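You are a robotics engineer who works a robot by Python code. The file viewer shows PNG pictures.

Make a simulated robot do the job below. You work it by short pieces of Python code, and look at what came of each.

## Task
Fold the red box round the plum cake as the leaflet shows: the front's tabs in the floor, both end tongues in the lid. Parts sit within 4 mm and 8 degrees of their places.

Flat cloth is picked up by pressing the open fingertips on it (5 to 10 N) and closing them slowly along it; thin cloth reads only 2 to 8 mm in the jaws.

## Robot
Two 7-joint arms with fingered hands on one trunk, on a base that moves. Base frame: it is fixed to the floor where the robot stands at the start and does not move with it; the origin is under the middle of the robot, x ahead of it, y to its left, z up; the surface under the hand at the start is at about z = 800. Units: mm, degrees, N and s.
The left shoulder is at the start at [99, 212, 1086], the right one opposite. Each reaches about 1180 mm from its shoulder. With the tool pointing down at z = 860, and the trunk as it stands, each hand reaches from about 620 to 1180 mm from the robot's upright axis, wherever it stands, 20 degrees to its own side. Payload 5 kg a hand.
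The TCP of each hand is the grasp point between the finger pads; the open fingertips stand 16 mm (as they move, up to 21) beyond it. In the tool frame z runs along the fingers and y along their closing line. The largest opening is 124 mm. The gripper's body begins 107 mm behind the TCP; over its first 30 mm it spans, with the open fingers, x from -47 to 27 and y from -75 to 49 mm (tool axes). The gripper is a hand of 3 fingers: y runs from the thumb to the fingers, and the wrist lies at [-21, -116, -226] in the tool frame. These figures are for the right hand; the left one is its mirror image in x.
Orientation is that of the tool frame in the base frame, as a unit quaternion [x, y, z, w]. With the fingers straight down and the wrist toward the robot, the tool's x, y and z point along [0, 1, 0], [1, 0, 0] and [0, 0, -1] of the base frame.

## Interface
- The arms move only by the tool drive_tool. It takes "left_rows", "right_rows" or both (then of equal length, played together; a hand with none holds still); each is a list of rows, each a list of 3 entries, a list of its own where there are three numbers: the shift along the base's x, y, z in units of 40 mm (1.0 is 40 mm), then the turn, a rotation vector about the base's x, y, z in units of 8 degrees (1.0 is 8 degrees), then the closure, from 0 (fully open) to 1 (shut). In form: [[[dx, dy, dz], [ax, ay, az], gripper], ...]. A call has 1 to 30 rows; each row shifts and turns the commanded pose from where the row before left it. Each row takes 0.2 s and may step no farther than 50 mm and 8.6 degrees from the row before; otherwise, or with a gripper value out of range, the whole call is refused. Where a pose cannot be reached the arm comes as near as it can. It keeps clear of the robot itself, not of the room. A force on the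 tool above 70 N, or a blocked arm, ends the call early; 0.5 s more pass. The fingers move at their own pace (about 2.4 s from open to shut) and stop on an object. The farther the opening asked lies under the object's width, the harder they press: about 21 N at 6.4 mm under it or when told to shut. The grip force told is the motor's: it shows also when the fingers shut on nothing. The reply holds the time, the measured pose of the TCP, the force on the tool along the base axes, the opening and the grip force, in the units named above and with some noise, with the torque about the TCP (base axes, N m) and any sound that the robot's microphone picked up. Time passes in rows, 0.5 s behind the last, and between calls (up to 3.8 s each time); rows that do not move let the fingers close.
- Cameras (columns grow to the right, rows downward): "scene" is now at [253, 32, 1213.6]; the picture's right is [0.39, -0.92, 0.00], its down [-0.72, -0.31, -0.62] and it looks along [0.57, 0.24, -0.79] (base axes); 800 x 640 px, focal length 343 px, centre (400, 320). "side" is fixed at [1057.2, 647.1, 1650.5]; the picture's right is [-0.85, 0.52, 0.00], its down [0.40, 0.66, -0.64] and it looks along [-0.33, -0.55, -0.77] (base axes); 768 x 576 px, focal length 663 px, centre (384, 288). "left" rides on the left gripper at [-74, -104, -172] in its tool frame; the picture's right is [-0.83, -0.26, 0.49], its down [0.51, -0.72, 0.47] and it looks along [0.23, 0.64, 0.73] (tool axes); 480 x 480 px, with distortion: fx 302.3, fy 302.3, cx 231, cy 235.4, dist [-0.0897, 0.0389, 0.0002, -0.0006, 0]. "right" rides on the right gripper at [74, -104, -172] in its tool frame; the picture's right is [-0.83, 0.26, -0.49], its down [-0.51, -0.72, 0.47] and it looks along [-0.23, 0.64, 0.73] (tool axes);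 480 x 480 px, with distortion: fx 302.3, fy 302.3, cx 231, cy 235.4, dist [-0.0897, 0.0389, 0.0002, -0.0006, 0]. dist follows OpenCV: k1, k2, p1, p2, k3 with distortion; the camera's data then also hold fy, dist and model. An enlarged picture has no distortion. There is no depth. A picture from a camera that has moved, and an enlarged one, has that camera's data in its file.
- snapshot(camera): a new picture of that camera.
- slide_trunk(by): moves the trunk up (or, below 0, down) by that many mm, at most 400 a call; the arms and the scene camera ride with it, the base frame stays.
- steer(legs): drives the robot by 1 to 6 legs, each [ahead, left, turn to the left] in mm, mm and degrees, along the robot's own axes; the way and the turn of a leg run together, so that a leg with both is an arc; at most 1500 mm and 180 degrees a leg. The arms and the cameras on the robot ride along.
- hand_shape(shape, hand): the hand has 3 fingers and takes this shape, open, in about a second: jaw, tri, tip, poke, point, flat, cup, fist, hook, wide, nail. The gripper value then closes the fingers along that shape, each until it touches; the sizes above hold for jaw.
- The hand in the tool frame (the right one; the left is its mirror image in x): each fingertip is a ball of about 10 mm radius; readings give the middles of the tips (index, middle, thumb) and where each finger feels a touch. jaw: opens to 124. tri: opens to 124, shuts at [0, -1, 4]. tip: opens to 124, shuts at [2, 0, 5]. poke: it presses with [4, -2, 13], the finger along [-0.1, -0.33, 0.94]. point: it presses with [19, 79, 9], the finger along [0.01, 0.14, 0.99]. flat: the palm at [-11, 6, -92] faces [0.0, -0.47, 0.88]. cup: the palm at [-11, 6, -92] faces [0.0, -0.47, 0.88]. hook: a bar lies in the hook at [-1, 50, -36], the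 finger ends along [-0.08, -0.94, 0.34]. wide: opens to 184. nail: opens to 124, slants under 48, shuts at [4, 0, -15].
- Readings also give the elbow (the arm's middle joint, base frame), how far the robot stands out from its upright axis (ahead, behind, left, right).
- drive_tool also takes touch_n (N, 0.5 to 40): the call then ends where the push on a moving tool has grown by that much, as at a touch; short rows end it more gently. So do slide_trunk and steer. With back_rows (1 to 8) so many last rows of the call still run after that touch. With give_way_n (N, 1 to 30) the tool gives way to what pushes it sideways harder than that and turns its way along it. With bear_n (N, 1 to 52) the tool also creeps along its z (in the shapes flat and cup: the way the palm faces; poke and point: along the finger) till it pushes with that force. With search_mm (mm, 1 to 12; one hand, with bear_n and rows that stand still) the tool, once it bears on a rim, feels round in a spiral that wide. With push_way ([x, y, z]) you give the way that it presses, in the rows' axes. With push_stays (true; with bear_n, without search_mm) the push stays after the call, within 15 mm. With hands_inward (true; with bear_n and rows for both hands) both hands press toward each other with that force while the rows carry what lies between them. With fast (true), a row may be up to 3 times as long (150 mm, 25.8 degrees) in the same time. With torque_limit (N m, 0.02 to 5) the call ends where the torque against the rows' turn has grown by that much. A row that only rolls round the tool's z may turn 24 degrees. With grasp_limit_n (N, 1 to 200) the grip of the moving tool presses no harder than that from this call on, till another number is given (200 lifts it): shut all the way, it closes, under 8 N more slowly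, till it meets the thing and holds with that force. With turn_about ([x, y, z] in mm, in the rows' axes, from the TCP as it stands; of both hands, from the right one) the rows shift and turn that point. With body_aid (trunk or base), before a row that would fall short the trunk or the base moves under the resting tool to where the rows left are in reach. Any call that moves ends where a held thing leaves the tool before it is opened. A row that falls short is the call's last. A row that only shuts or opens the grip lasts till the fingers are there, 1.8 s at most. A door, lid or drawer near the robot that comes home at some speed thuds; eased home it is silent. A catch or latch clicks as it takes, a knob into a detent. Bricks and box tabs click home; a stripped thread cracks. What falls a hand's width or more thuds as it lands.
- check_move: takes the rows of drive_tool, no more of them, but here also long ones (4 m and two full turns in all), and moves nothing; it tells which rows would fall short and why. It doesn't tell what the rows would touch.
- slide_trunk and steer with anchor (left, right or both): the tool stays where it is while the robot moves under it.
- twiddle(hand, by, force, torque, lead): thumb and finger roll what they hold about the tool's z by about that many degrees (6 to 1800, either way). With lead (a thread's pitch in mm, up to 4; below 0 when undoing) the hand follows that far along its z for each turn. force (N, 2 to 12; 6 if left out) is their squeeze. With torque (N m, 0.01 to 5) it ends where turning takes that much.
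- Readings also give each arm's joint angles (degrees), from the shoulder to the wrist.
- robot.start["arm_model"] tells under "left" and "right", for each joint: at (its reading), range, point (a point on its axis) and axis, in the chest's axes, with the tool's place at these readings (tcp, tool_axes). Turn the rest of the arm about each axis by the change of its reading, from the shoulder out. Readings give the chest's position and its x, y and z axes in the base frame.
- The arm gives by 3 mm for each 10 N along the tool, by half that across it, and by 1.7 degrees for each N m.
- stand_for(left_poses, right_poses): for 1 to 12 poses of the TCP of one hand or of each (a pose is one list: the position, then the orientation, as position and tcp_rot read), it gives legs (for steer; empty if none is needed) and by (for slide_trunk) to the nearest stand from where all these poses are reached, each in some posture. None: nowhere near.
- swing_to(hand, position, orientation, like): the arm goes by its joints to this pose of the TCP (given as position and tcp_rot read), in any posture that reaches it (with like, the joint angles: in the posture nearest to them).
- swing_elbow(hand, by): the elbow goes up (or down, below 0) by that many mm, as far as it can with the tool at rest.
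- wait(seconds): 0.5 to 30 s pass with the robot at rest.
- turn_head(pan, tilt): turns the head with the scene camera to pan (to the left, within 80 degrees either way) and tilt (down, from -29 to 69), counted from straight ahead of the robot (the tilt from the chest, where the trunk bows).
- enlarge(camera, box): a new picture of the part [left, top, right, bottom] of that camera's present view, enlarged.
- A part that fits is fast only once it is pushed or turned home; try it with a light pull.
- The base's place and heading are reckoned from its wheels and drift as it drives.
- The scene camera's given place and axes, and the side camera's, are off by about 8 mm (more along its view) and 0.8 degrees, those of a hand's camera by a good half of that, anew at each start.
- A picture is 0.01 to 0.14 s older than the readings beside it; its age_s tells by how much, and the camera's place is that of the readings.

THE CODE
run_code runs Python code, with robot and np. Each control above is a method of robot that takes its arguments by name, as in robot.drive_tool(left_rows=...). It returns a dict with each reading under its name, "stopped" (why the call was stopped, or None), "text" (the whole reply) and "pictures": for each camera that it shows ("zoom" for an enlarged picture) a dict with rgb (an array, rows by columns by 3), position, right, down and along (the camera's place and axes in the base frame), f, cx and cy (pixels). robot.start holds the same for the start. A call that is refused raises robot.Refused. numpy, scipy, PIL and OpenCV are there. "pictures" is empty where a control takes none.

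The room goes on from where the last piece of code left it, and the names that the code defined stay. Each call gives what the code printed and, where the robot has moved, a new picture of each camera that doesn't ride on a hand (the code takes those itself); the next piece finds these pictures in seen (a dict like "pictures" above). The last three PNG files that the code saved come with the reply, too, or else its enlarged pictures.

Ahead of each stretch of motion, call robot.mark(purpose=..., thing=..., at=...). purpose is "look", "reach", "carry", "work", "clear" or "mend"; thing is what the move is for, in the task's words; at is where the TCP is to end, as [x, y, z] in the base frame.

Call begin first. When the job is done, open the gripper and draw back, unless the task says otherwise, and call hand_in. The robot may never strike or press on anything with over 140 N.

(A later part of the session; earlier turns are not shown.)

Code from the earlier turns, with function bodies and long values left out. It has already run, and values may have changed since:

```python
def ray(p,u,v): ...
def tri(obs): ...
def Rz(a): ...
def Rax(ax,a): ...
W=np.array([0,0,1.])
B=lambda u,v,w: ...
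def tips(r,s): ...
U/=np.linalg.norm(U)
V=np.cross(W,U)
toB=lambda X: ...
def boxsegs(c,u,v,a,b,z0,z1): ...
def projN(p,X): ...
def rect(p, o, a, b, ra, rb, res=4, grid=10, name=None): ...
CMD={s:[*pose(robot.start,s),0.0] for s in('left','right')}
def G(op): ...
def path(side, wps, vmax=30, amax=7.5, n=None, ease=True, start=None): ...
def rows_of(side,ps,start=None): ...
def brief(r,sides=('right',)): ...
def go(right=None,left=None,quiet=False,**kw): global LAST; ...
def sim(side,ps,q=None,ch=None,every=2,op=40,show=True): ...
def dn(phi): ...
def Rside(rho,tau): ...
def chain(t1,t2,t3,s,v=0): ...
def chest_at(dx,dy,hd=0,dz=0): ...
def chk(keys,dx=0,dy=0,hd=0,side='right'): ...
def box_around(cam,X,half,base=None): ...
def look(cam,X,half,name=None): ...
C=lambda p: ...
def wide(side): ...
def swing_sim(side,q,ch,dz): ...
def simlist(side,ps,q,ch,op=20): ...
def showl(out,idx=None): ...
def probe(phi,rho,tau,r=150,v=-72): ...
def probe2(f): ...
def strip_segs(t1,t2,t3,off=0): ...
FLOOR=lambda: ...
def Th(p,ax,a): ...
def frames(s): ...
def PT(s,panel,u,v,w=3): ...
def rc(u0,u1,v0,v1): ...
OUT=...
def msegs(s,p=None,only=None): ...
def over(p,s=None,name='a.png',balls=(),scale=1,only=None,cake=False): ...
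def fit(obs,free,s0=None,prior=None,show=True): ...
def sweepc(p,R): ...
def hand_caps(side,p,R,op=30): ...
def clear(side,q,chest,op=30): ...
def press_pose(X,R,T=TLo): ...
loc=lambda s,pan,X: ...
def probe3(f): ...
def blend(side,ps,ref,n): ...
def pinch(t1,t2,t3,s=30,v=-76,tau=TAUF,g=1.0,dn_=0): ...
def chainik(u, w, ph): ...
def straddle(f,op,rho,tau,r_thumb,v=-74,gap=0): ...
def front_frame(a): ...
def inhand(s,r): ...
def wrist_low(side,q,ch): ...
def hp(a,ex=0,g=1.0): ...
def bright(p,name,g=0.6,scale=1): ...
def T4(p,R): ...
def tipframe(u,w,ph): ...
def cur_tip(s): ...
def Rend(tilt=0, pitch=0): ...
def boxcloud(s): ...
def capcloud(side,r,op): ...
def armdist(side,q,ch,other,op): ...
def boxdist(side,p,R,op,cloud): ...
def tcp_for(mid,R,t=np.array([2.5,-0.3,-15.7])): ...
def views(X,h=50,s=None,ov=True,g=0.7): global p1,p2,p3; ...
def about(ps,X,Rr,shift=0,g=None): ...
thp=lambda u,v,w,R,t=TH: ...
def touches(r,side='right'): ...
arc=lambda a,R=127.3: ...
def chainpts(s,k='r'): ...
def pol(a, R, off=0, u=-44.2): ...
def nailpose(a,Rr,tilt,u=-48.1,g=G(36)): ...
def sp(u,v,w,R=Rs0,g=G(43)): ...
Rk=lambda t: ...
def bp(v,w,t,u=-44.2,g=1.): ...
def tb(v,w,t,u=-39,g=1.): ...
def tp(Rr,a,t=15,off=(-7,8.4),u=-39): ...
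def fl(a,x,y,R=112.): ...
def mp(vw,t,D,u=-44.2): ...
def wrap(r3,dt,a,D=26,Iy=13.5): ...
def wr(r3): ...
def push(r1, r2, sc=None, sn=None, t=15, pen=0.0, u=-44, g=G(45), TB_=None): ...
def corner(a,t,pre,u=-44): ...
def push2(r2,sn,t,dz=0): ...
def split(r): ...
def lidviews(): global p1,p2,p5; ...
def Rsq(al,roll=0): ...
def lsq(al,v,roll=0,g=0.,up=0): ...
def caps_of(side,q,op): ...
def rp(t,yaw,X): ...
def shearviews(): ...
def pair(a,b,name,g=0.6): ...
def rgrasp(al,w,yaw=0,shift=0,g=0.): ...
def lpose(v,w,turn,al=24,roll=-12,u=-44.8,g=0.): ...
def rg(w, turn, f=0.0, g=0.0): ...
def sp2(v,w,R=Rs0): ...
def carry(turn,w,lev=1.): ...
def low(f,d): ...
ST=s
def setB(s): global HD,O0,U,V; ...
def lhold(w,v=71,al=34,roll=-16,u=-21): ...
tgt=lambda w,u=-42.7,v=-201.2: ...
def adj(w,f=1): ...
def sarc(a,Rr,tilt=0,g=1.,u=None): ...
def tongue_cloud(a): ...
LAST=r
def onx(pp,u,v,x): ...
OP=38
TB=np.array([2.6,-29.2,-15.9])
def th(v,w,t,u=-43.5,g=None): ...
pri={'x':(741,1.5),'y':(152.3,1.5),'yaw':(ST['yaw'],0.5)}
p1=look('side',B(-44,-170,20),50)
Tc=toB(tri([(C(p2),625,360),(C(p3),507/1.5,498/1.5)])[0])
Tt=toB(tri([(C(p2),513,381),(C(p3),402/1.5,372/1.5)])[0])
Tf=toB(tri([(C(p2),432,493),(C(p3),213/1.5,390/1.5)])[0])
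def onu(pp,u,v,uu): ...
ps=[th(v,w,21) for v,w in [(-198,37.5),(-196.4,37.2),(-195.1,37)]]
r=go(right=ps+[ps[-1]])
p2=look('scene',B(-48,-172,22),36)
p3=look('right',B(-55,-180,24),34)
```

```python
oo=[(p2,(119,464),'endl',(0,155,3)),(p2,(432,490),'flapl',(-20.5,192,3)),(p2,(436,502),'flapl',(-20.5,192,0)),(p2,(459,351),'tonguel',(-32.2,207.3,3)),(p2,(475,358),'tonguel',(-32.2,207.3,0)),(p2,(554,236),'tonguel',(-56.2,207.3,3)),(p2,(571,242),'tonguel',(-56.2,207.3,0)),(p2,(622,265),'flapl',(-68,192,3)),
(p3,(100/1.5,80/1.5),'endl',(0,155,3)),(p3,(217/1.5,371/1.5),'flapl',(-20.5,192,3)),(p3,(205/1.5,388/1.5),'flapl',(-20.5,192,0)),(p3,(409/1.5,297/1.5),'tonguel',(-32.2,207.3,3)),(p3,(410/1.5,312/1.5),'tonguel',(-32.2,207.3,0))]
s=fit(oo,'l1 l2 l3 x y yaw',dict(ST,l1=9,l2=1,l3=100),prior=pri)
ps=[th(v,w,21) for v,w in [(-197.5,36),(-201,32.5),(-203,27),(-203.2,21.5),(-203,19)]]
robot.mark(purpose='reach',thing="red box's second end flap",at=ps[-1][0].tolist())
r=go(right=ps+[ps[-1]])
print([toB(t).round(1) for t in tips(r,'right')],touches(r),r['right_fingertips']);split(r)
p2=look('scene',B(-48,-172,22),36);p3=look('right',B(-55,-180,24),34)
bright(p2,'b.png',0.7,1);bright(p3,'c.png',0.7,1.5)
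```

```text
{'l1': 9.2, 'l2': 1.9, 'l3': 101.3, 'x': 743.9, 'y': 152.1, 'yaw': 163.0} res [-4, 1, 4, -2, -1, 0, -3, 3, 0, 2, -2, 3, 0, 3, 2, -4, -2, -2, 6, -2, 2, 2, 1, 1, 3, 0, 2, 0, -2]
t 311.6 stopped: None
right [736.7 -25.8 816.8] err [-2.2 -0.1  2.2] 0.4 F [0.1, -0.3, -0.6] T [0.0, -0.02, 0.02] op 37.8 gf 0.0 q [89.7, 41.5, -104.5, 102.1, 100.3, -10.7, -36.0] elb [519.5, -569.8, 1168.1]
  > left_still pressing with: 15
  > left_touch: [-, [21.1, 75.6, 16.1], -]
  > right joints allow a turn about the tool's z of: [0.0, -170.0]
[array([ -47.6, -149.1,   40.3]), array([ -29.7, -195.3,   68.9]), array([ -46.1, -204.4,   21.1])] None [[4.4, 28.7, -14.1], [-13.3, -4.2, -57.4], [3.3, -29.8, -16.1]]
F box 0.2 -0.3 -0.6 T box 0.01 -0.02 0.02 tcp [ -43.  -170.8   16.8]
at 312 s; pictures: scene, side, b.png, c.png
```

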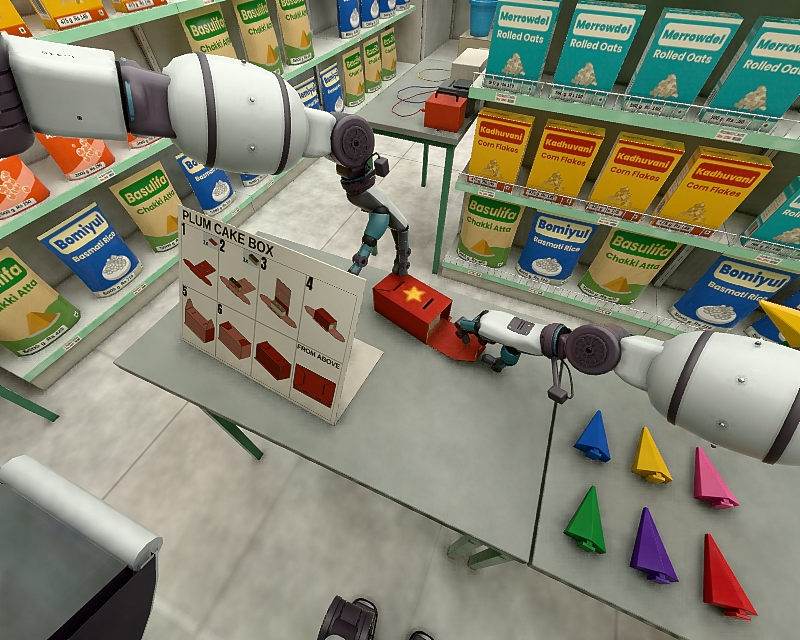

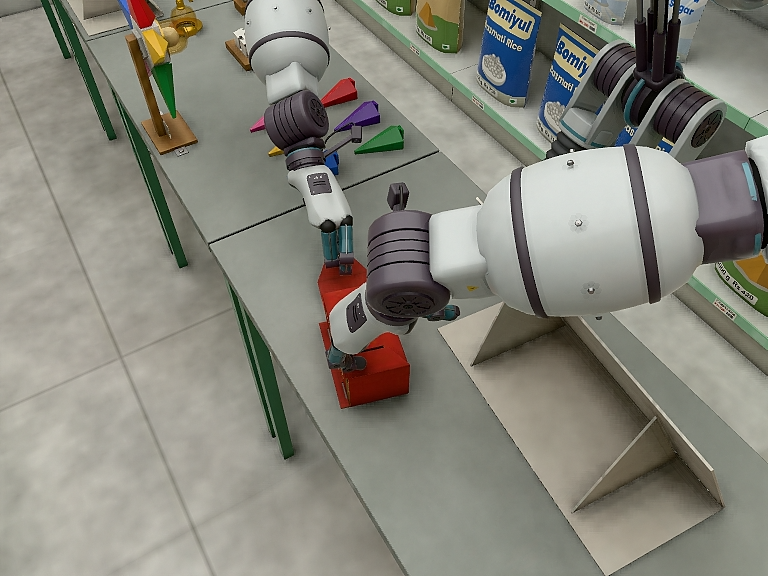

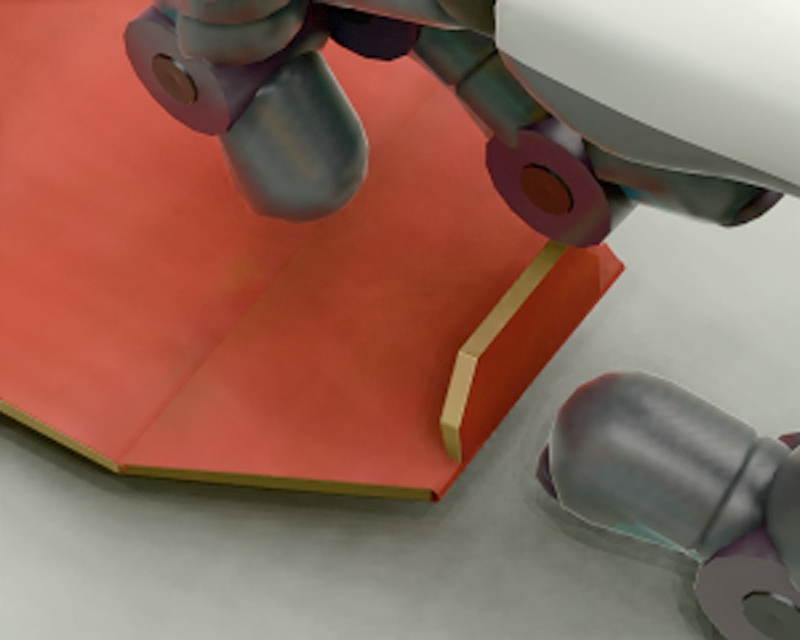

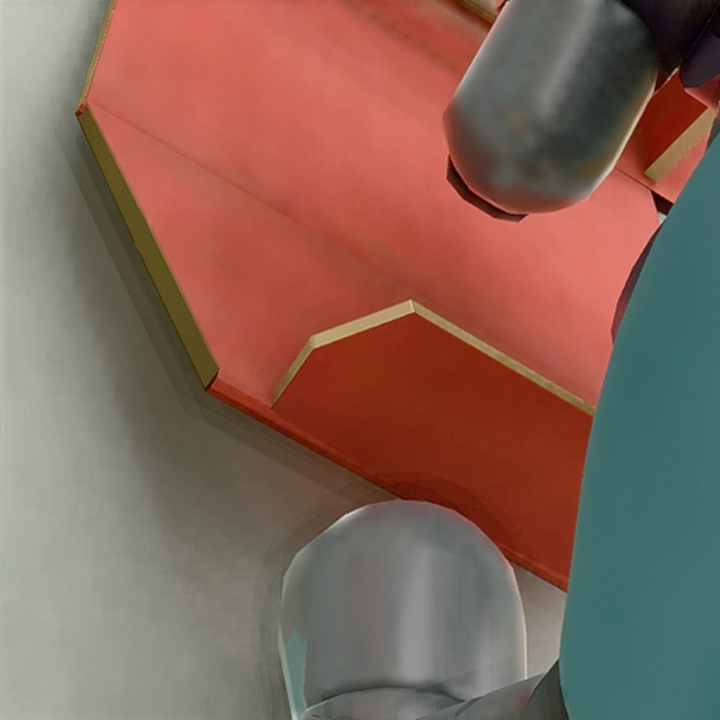

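```python
PH1=[corner(a,t,pre,-43.5) for a,t,pre in [(10,21,0.6),(11.3,21,2.0),(14,21,2.7),(18,21,2.8),(24,21,2.8),(32,21,2.8),(41,20.5,2.8),(50,20,2.6),(59,19,2.4),(68,18,2.2),(76,17,2),(83,16,1.8),(88,15.5,1.5)]]
PH2=[push(90,r2,sn=s_,t=t,u=-43.5,g=G(OP)) for r2,s_,t in [(6,28.7,15),(14,28.2,14),(23,27.7,13),(33,27.2,11.5),(42,27,10),(49,27,9),(54,27,8),(56,27,7.5)]]
print([round(x[2],3) for x in (PH1[0],PH2[0],CMD['right'])])
for p,R,g_ in PH1+PH2: print(toB(p+R@TB).round(1),end=' ')
robot.mark(purpose='work',thing="red box's second end and flap",at=PH2[-1][0].tolist())
r=go(right=PH1+PH2+[PH2[-1]]*2)
print([toB(t).round(1) for t in tips(r,'right')],touches(r),r['right_fingertips']);split(r)
views(B(-44,-55,82),45,ov=False)
```

```text
[0.694, 0.694, 0.694]
[ -43.5 -199.9   19.2] [ -43.5 -198.1   21.4] [ -43.5 -196.3   26.3] [ -43.5 -194.2   33.6] [ -43.5 -190.2   44.3] [ -43.5 -183.2   57.7] [ -43.5 -173.2   71.5] [ -43.5 -161.3   83.8] [ -43.5 -147.6   94.1] [ -43.5 -132.4  102.1] [ -43.5 -118.1  107.2] [ -43.5 -105.   110.1] [-43.5 -95.5 111.4] [-43.5 -88.2 113.4] [-43.5 -84.2 112.6] [-43.5 -80.  111.1] [-43.5 -75.7 108.8] [-43.5 -72.1 106.5] [-43.5 -69.5 104.4] [-43.5 -67.7 102.8] [-43.5 -67.1 102.1] t 316.5 stopped: None
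right [774.6 101.6 891.8] err [-1.4 -1.4  1.6] 0.2 F [-1.3, -1.7, 4.5] T [-0.05, 0.01, -0.03] op 38.3 gf 0.0 q [103.7, 22.9, -107.8, 95.8, 80.0, -26.0, 2.6] elb [617.5, -435.7, 1251.7]
  > left_mean force: [-0.24, 1.35, 15.71]
  > left_still pressing with: 15
  > left_touch: [-, [21.0, 74.5, 15.2], -]
  > right_mean force: [-2.0, -1.62, 3.45]
  > right_touch: [-, -, [-3.4, -20.8, -6.1]]
  > right joints allow a turn about the tool's z of: [0.0, 0.0]
[array([-46.4, -11.3, 109.6]), array([-28.7, -49.6, 148.1]), array([-44.7, -68.8, 105.8])] [array([-38.5, -59.3,  95.1])] [[4.4, 28.7, -14.1], [-13.3, -4.2, -57.4], [2.8, -28.8, -18.0]]
F box -1.5 -2.1 3.4 T box -0.05 -0.0 -0.03 tcp [-41.9 -37.8  91.8]
at 317 s; pictures: scene, side, a.png, b.png, c.png
```

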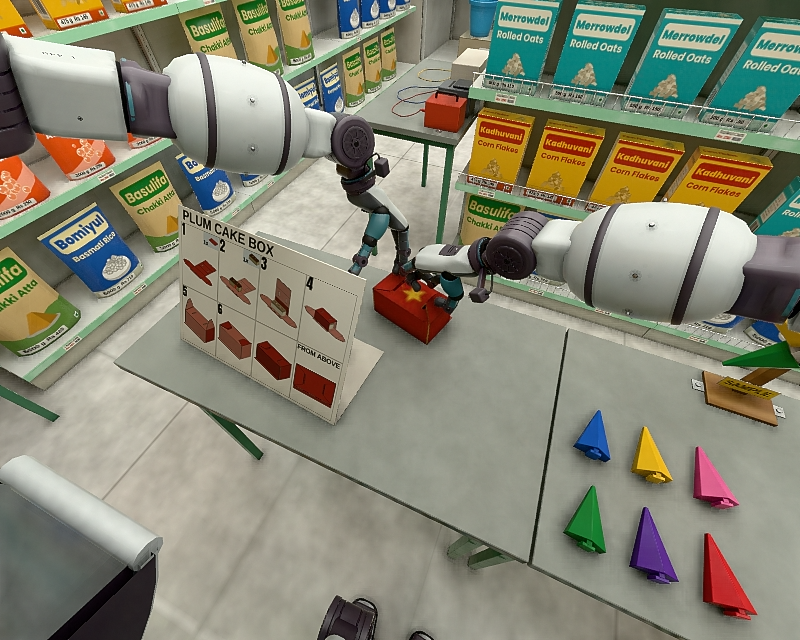

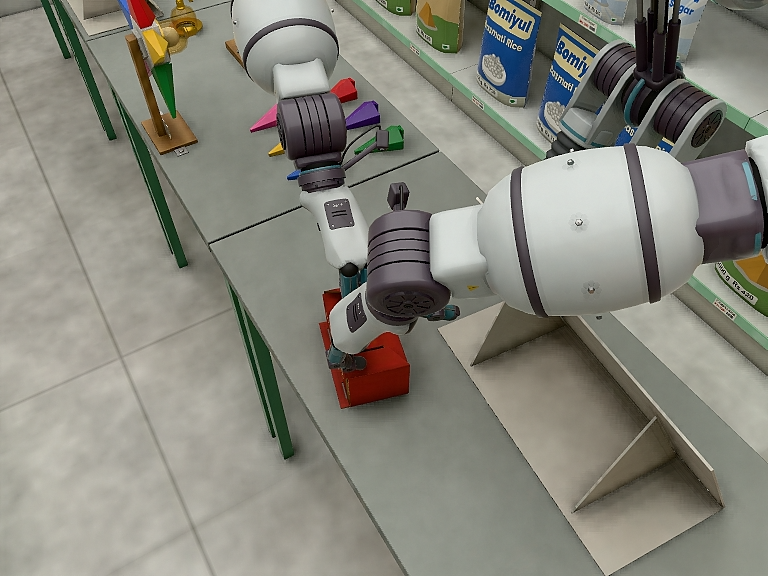

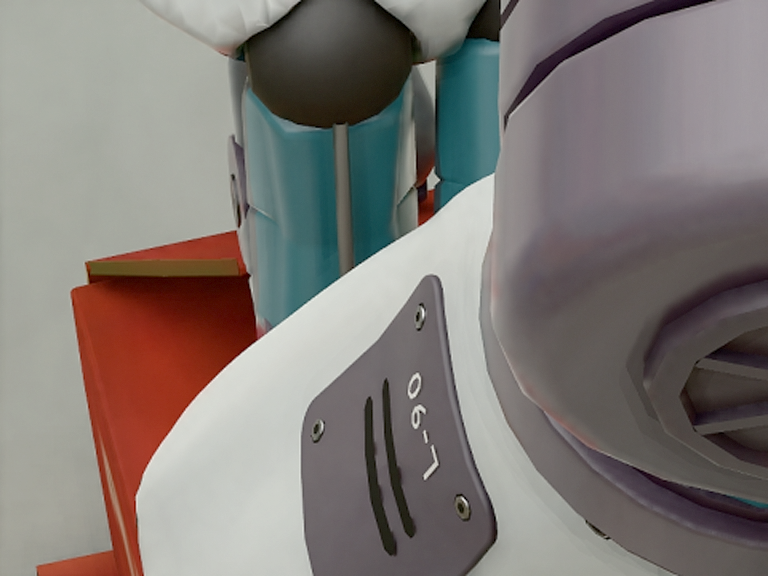

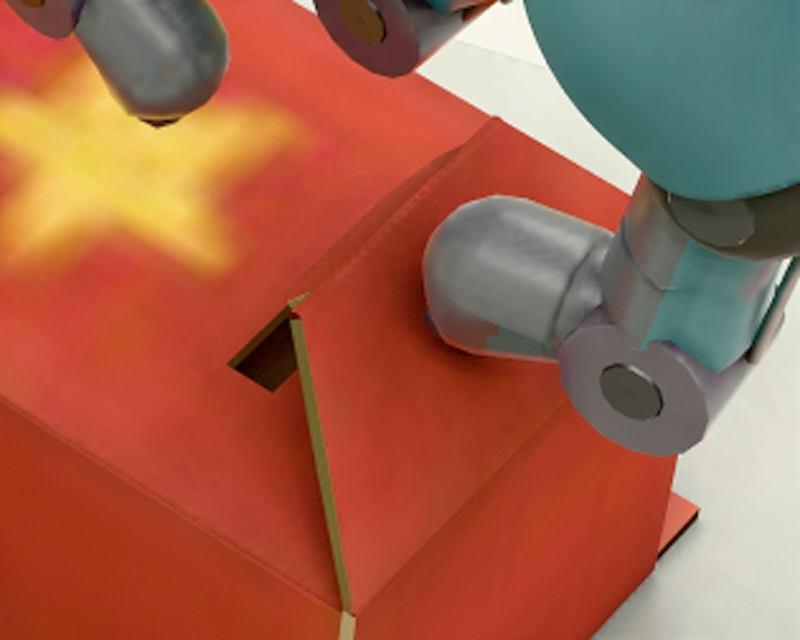

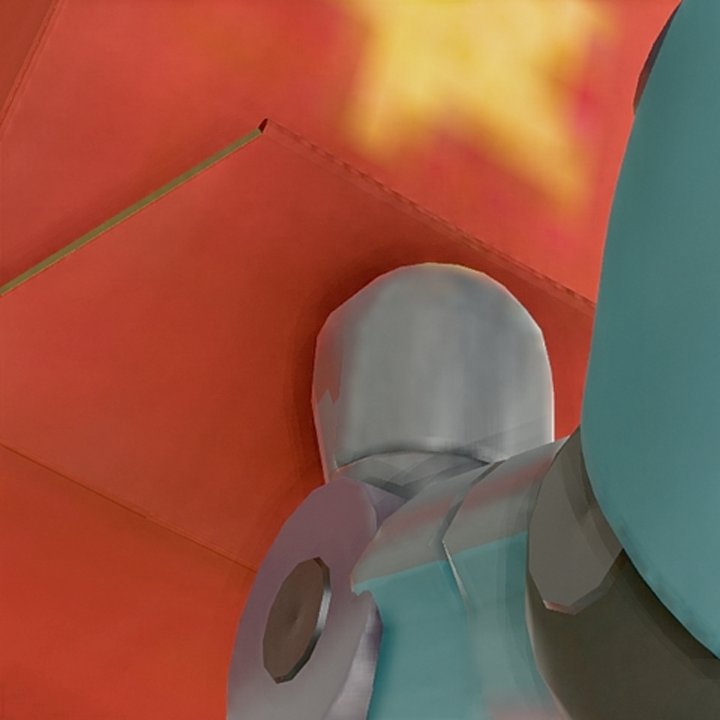

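```python
p4=look('scene',B(-55,-55,50),65);over(p4,dict(ST,l1=90,l2=51,l3=101),'a.png')
pl_=robot.snapshot(camera='left')['pictures']['left'];pl_['cam']='left';bright(pl_,'b.png',0.6,1.5)
p5=look('left',B(-44,-48,82),32);bright(p5,'c.png',0.6,1.5)
```

```text
at 317 s; pictures: a.png, b.png, c.png
```

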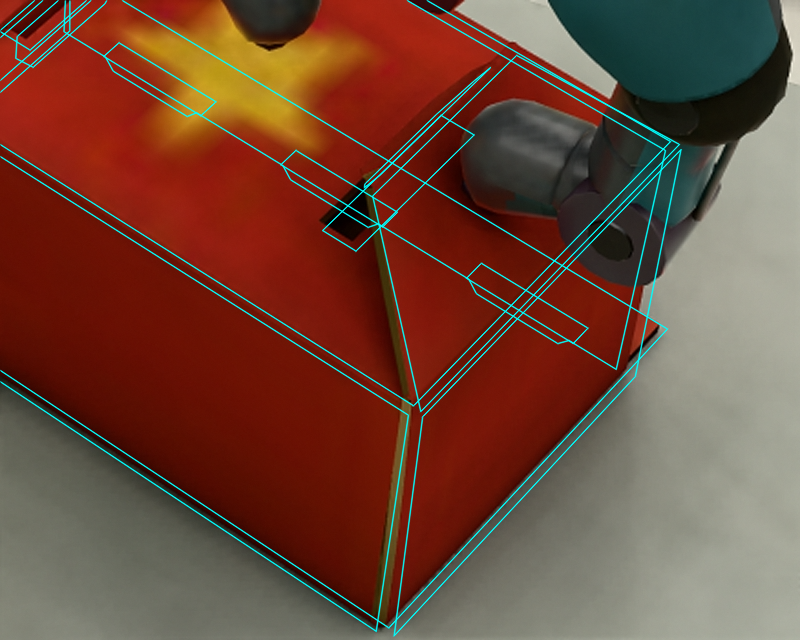

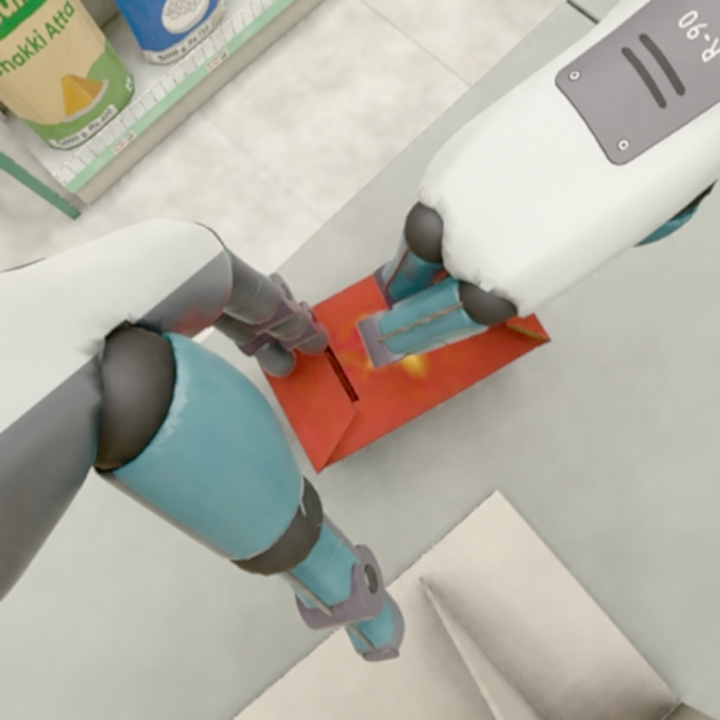

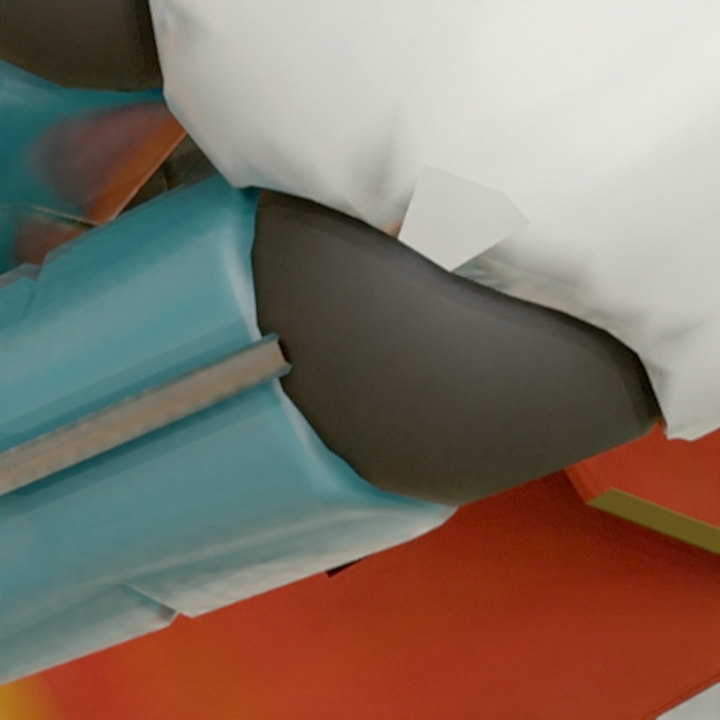

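```python
p6=look('scene',B(-50,-48,86),26);bright(p6,'a.png',0.6,1)
bright(p4,'b.png',0.6,1)
p7=look('side',B(-10,-20,50),75);bright(p7,'c.png',0.6,1)
print(OUT)
```

```text
{'floor': [[(-102.6, -80), (0, -80), (0, 80), (-102.6, 80)], [(-91.6, -66.4), (-86, -66.4), (-86, -37.6), (-91.6, -37.6)], [(-91.6, -14.4), (-86, -14.4), (-86, 14.4), (-91.6, 14.4)], [(-91.6, 37.6), (-86, 37.6), (-86, 66.4), (-91.6, 66.4)]], 'back': [[(0, -78), (72, -78), (72, 78), (0, 78)]], 'lid': [[(72, -78), (160, -78), (160, 78), (72, 78)], [(95.8, 38), (135.8, 38), (135.8, 46.3), (95.8, 46.3)], [(95.8, -46.3), (135.8, -46.3), (135.8, -38), (95.8, -38)]], 'front': [[(160, -78), (229.6, -78), (229.6, -65.5), (232.6, -63), (232.6, -41), (229.6, -38.5), (229.6, -13.5), (232.6, -11), (232.6, 11), (229.6, 13.5), (229.6, 38.5), (232.6, 41), (232.6, 63), (229.6, 65.5), (229.6, 78), (160, 78)]], 'endr': [[(-88.2, -80), (0, -80), (0, -155), (-88.2, -155)]], 'flapr': [[(-88.2, -155), (0, -155), (-20.5, -192), (-68, -192)]], 'tonguer': [[(-62.4, -192), (-26, -192), (-26, -199), (-32.2, -207.3), (-56.2, -207.3), (-62.4, -199)]], 'endl': [[(-88.2, 80), (0, 80), (0, 155), (-88.2, 155)]], 'flapl': [[(-88.2, 155), (0, 155), (-20.5, 192), (-68, 192)]], 'tonguel': [[(-62.4, 192), (-26, 192), (-26, 199), (-32.2, 207.3), (-56.2, 207.3), (-62.4, 199)]]}
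at 317 s; pictures: a.png, b.png, c.png
```

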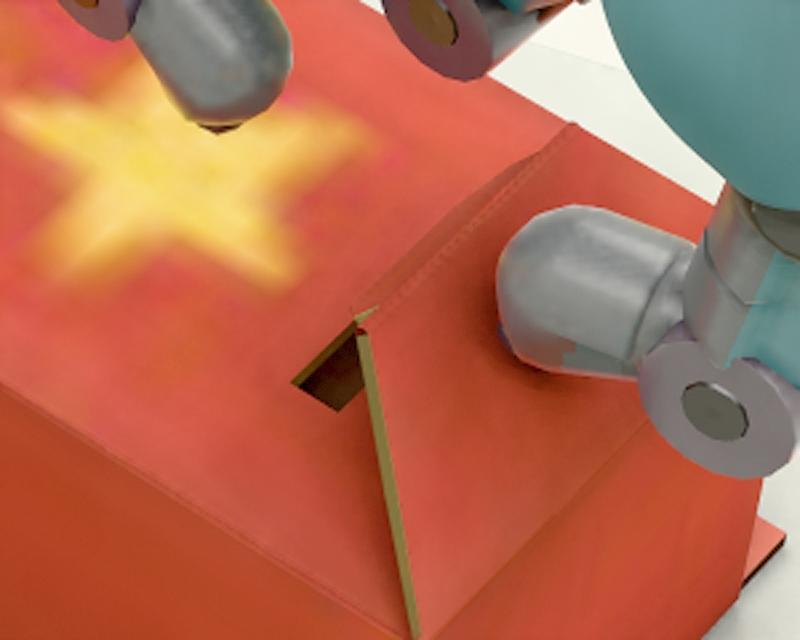

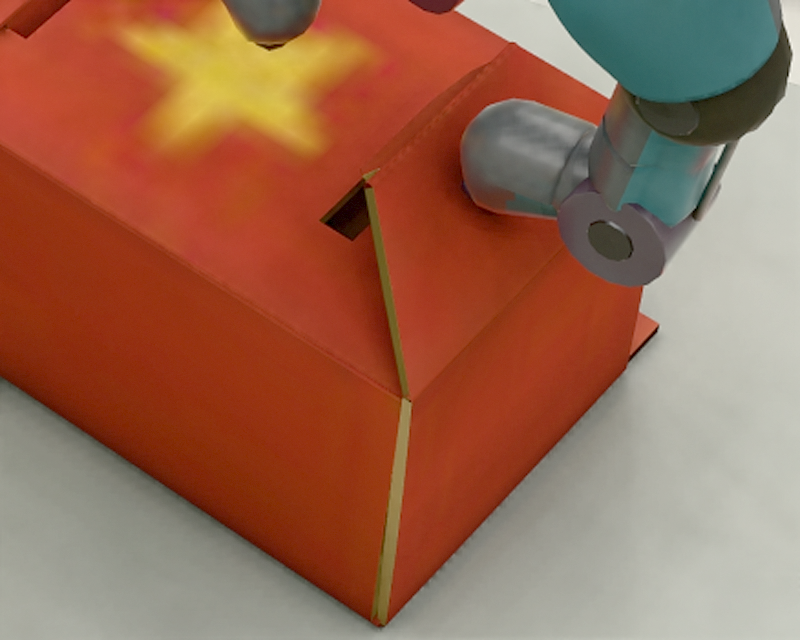

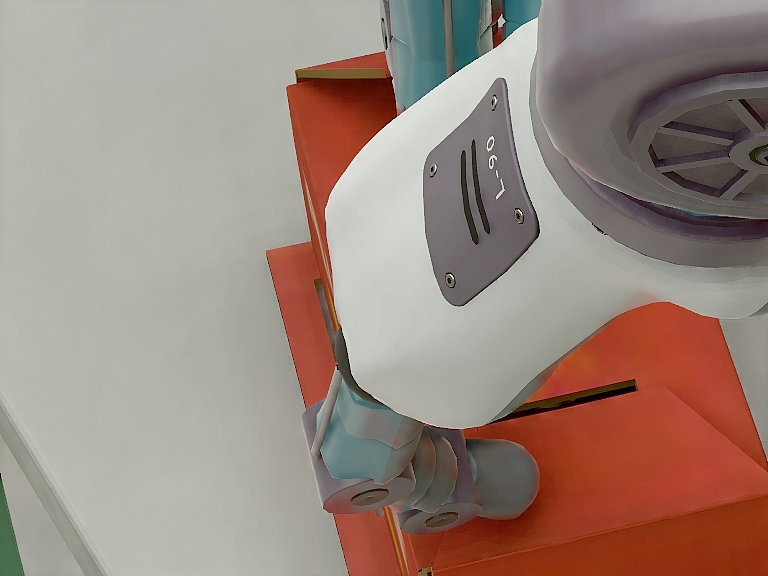

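```python
o=[(p6,(291,382),'lid',(95.8,38,0)),(p6,(338,412),'lid',(95.8,46.3,0)),(p6,(369,334),'flapl',(-20.5,192,0)),(p6,(356,334),'flapl',(-20.5,192,3)),(p6,(576,124),'flapl',(-68,192,0)),(p6,(353,316),'tonguel',(-26,199,0)),(p6,(351,307),'tonguel',(-32.2,207.3,0)),(p6,(785,538),'floor',(-102.6,80,3)),
(p4,(320,221),'lid',(95.8,38,0)),(p4,(353,241),'lid',(95.8,46.3,0)),(p4,(412,402),'endl',(0,155,0)),(p4,(388,621),'endl',(0,80,0)),(p4,(628,366),'endl',(-88.2,80,0)),(p4,(659,324),'floor',(-102.6,80,3)),(p4,(515,43),'flapl',(-68,192,0))]
s0=dict(ST,l1=90,l2=51,l3=101)
def fit2(o,free,s0,prior=None):
    s_=fit(o,free,s0,prior);return s_
s=fit(o,'x y yaw l1 l2 l3 t1',dict(s0),prior={'yaw':(163.5,0.7)})
s['t2']=180-s['t1']
s=fit(o,'x y yaw l1 l2 l3 t1',s,prior={'yaw':(163.5,0.7)})
q_=dict(p6);q_['rgb']=255*(p6['rgb']/255.)**0.6;over(q_,s,'a.png',only=['lid','flapl','tonguel','endl'],balls=tips(LAST,'right')[[0,2]])
for l2 in (s['l2'],62,66,70,73,76,80,85,90):
    s_=dict(s,l2=l2);print(round(l2),[loc(s_,'lid',PT(s_,'tonguel',u,v,w)).round(1).tolist() for u,v,w in((-32.2,207.3,0),(-56.2,207.3,3),(-26,199,1.5))])
print(toB(PT(s,'endl',-44.2,80,1.5)),toB(PT(s,'endl',-44.2,155,1.5)))
```

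```text
{'x': 741.3, 'y': 152.7, 'yaw': 164.2, 'l1': 90.5, 'l2': 45.3, 'l3': 102.7, 't1': 93.0} res [0, 1, 1, 0, -1, -3, -2, 0, 1, 1, 0, -1, 0, 0, 1, -8, 0, -1, 0, 0, 1, 5, -1, 7, -1, 3, 0, -3, 1, 1, 1]
{'x': 741.0, 'y': 152.5, 'yaw': 164.3, 'l1': 90.7, 'l2': 44.5, 'l3': 103.1, 't1': 92.8} res [-1, 0, 1, 0, -1, -3, -2, 0, 1, 1, 0, -1, 0, 0, 1, -7, -1, -1, 0, 0, 0, 6, 0, 9, -1, 3, 0, -2, 1, 1, 1]
44 [[100.7, 43.4, -15.3], [124.7, 46.0, -13.7], [94.5, 49.1, -21.6]]
62 [[100.7, 40.9, -4.0], [124.7, 43.8, -3.2], [94.5, 44.4, -11.7]]
66 [[100.7, 40.9, -1.3], [124.7, 43.8, -0.7], [94.5, 43.8, -9.2]]
70 [[100.7, 41.0, 1.3], [124.7, 43.9, 1.7], [94.5, 43.3, -6.8]]
73 [[100.7, 41.2, 3.3], [124.7, 44.2, 3.6], [94.5, 43.1, -4.9]]
76 [[100.7, 41.5, 5.3], [124.7, 44.5, 5.4], [94.5, 43.0, -3.0]]
80 [[100.6, 42.0, 7.9], [124.6, 45.0, 7.8], [94.5, 43.0, -0.5]]
85 [[100.6, 43.0, 11.1], [124.6, 46.0, 10.7], [94.5, 43.2, 2.7]]
90 [[100.6, 44.2, 14.2], [124.6, 47.1, 13.5], [94.5, 43.7, 5.8]]
[-43.6 -78.    1.5] [-43.6 -77.   76.5]
at 317 s; pictures: a.png
```

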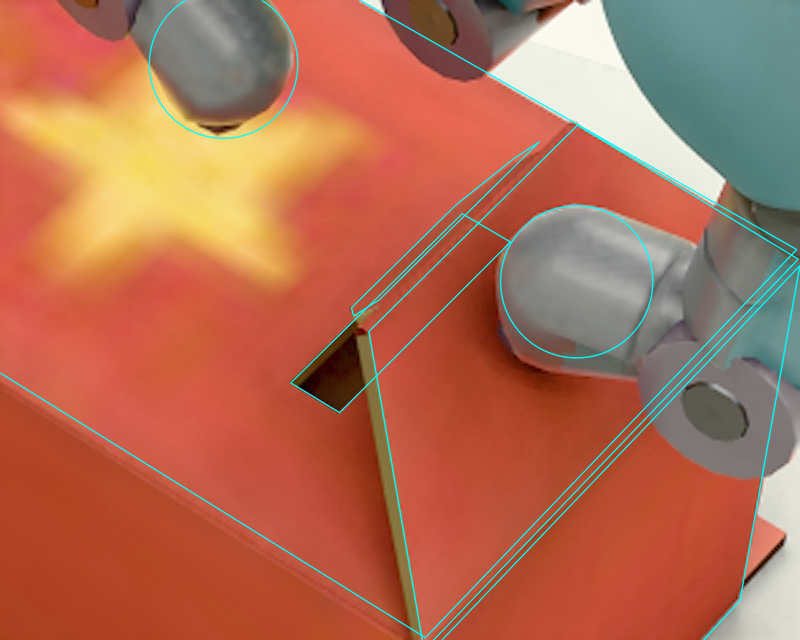

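```python
S_end=dict(s)
cN=tuple(CMD['right']);Hh=np.array([-77.0,76.5]);e0=44.0
def nailvw(e,dl,rr=25.7): a=np.radians(e);return Hh+[-dl,0]+rr*np.array([np.cos(a),np.sin(a)])+1.35*np.array([-np.sin(a),np.cos(a)])
N0=nailvw(e0,0);print(N0)
XN=cN[0]+cN[1]@np.array([2.6,-20.8,-5.5])
def low2(e,dl,du=0,dz=0,dt=0):
    d=nailvw(e,dl)-N0;return about(cN,XN,Rax(U,-dt),shift=d[0]*V+(d[1]-dz)*W+du*U)
ps=[low2(*x) for x in [(41,0,0,0,.2),(36,0,.1,.1,.6),(30,.2,.3,.3,1),(25,.6,.5,.4,1.4),(21,1.2,.7,.5,1.7),(18,2.0,.8,.6,1.9),(17,3.2,.8,.6,2),(16.5,4.4,.8,.6,2)]]
robot.mark(purpose='work',thing="red box's second tongue into the lid",at=ps[-1][0].tolist())
r=go(right=ps+[ps[-1]]*2)
print([toB(t).round(1) for t in tips(r,'right')],touches(r),r['right_fingertips']);split(r)
p6=look('scene',B(-50,-48,86),26);bright(p6,'a.png',0.6,1)
p4=look('scene',B(-55,-55,50),65);bright(p4,'b.png',0.6,1)
p3=look('right',B(-58,-52,80),34);bright(p3,'c.png',0.6,1.5)
```

```text
[-59.5  95.3]
t 319.0 stopped: None
right [775.8 103.5 882. ] err [-1.6 -1.4  3.4] 0.4 F [-0.9, 0.9, 4.6] T [-0.08, 0.04, 0.0] op 39.2 gf 0.1 q [104.0, 21.5, -108.7, 94.3, 80.9, -27.0, 2.4] elb [617.9, -424.1, 1250.5]
  > left_mean force: [0.05, 1.78, 15.48]
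  > left_still pressing with: 15
  > left_touch: [-, [21.3, 74.7, 16.1], -]
  > right_mean force: [-0.35, 0.58, 4.2]
  > right_touch: [-, -, [-2.1, -20.4, -6.0]]
  > right joints allow a turn about the tool's z of: [0.0, 0.0]
[array([-45.6,  -8.6,  99. ]), array([-27.7, -45.7, 138.6]), array([-44.1, -67.1,  95.6])] [array([-39.1, -56.6,  85.9])] [[4.4, 28.7, -14.1], [-13.3, -4.2, -57.4], [2.9, -29.9, -16.7]]
F box -0.5 0.5 4.2 T box -0.09 0.02 0.0 tcp [-41.3 -35.7  82. ]
at 319 s; pictures: scene, side, a.png, b.png, c.png
```

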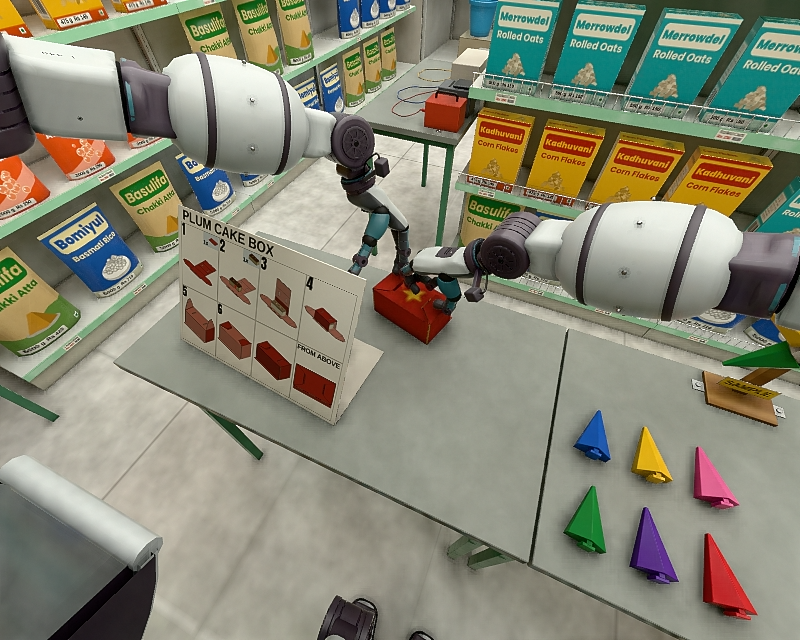

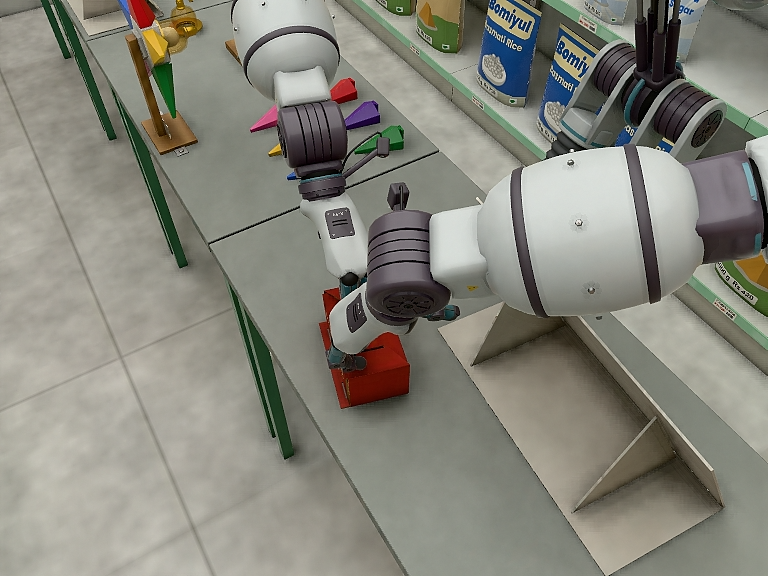

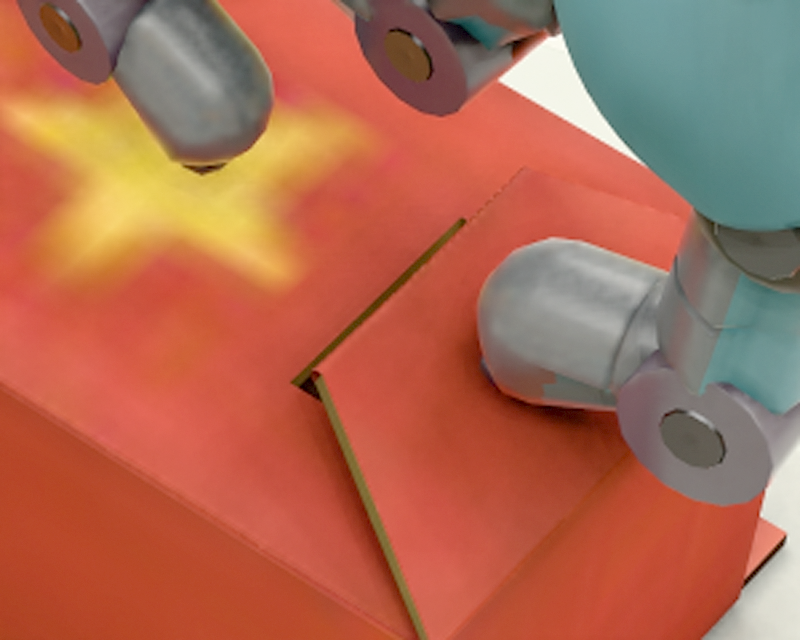

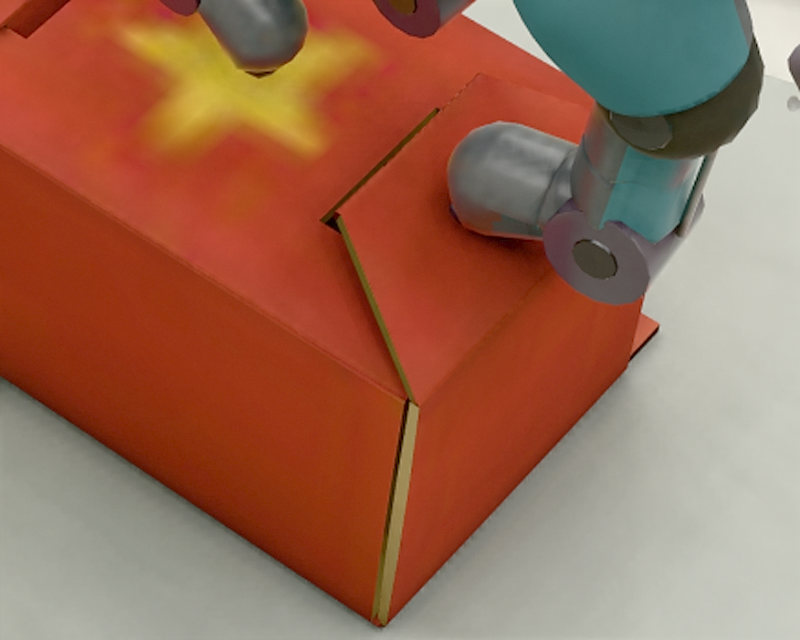

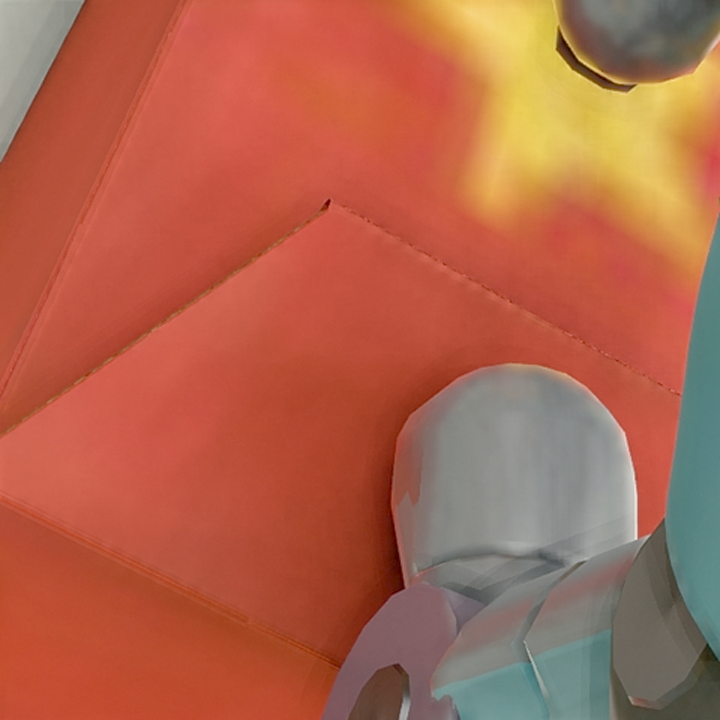

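```python
def endfit(o):
    s_=fit(o,'l1 l2',dict(S_end,l1=89,l2=70))
    print('elev',round(180-s_['l1']-s_['l2'],1),[loc(s_,'lid',PT(s_,'tonguel',u,v,w)).round(1).tolist() for u,v,w in((-32.2,207.3,0),(-56.2,207.3,3),(-26,199,1.5),(-26,192,1.5))]);return s_
s=endfit([(p6,(324,373),'flapl',(-20.5,192,0)),(p6,(313,378),'flapl',(-20.5,192,3)),(p6,(527,167),'flapl',(-68,192,0)),(p4,(420,406),'endl',(0,155,0)),(p4,(342,213),'flapl',(-20.5,192,0)),(p4,(481,73),'flapl',(-68,192,0))])
p7=look('side',B(-10,-65,78),25);bright(p7,'a.png',0.6,1)
p5=look('left',B(-75,-58,80),25);bright(p5,'b.png',0.6,1.5)
```

```text
{'l1': 89.0, 'l2': 71.2} res [-3, -2, 0, 3, 0, 0, 2, 8, -2, -1, 1, -1]
elev 19.9 [[100.7, 43.2, 1.0], [124.7, 46.2, 1.4], [94.5, 45.7, -7.1], [94.5, 46.5, -14.1]]
at 319 s; pictures: a.png, b.png
```

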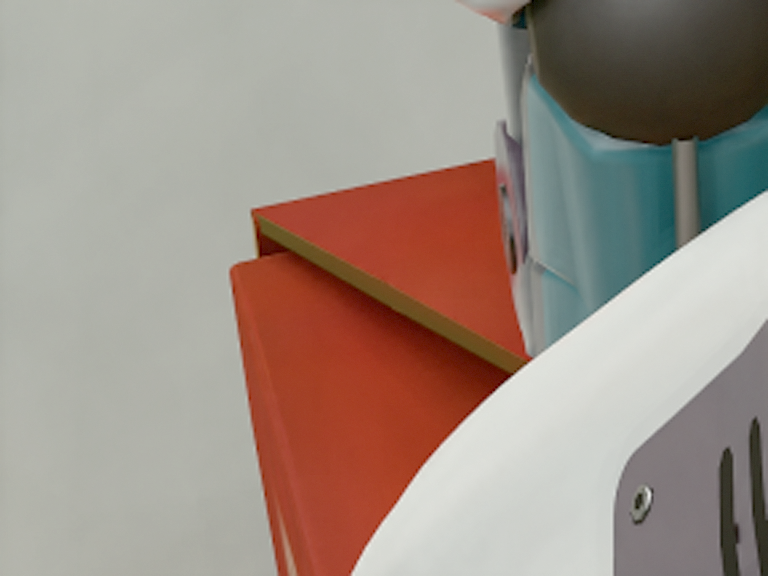

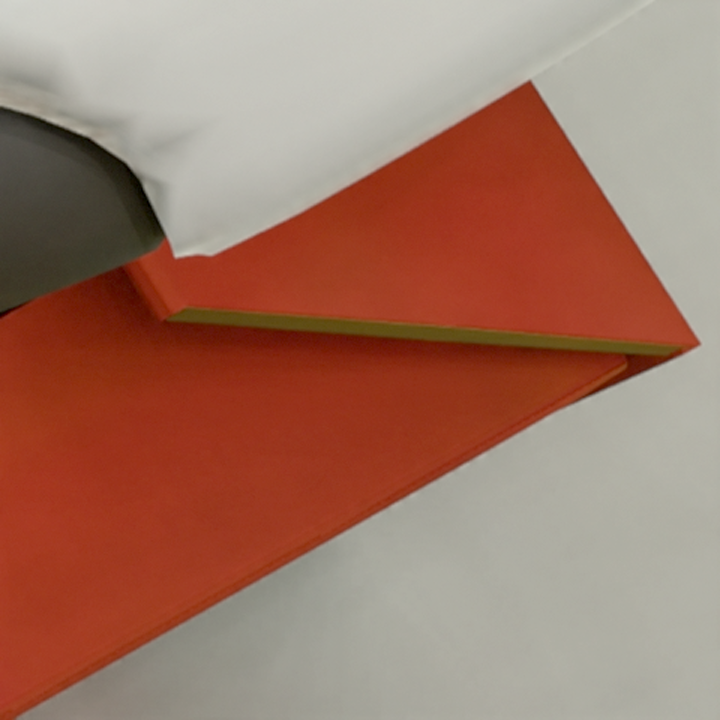

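```python
ps=[low2(*x) for x in [(14.5,4.7,.9,.7,2),(13,5.5,1,.8,2),(12.4,6.4,1,.8,2),(12.2,7.1,1,.8,2)]]
robot.mark(purpose='work',thing="red box's second tongue into the lid",at=ps[-1][0].tolist())
r=go(right=ps+[ps[-1]]*2)
print([toB(t).round(1) for t in tips(r,'right')],touches(r),r['right_fingertips']);split(r)
p6=look('scene',B(-50,-48,86),26);bright(p6,'a.png',0.6,1)
p4=look('scene',B(-55,-55,50),65);bright(p4,'b.png',0.6,1)
p5=look('left',B(-75,-58,80),25);bright(p5,'c.png',0.6,1.5)
```

```text
t 320.6 stopped: None
right [775.1 102.8 879.5] err [-1.9 -0.   2.9] 0.4 F [1.1, 0.5, 3.8] T [-0.11, 0.02, 0.03] op 39.0 gf 0.0 q [103.8, 21.6, -108.8, 94.3, 80.7, -26.9, 2.4] elb [618.9, -425.0, 1246.5]
  > left_mean force: [0.58, 0.99, 14.23]
  > left_still pressing with: 15
  > left_touch: [-, [21.0, 74.5, 15.5], -]
  > right_mean force: [0.65, 0.61, 4.96]
  > right_touch: [-, -, [-2.9, -22.2, -6.3]]
  > right joints allow a turn about the tool's z of: [0.0, 0.0]
[array([-46.1,  -9.4,  96.5]), array([-28.2, -46.6, 136.1]), array([-44.9, -68.3,  91.7])] [array([-38.8, -59.3,  83.5])] [[4.4, 28.7, -14.1], [-13.3, -4.2, -57.4], [3.2, -30.3, -15.4]]
F box 0.5 0.8 5.0 T box -0.11 -0.01 0.03 tcp [-41.7 -36.6  79.5]
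at 322 s; pictures: scene, side, a.png, b.png, c.png
```

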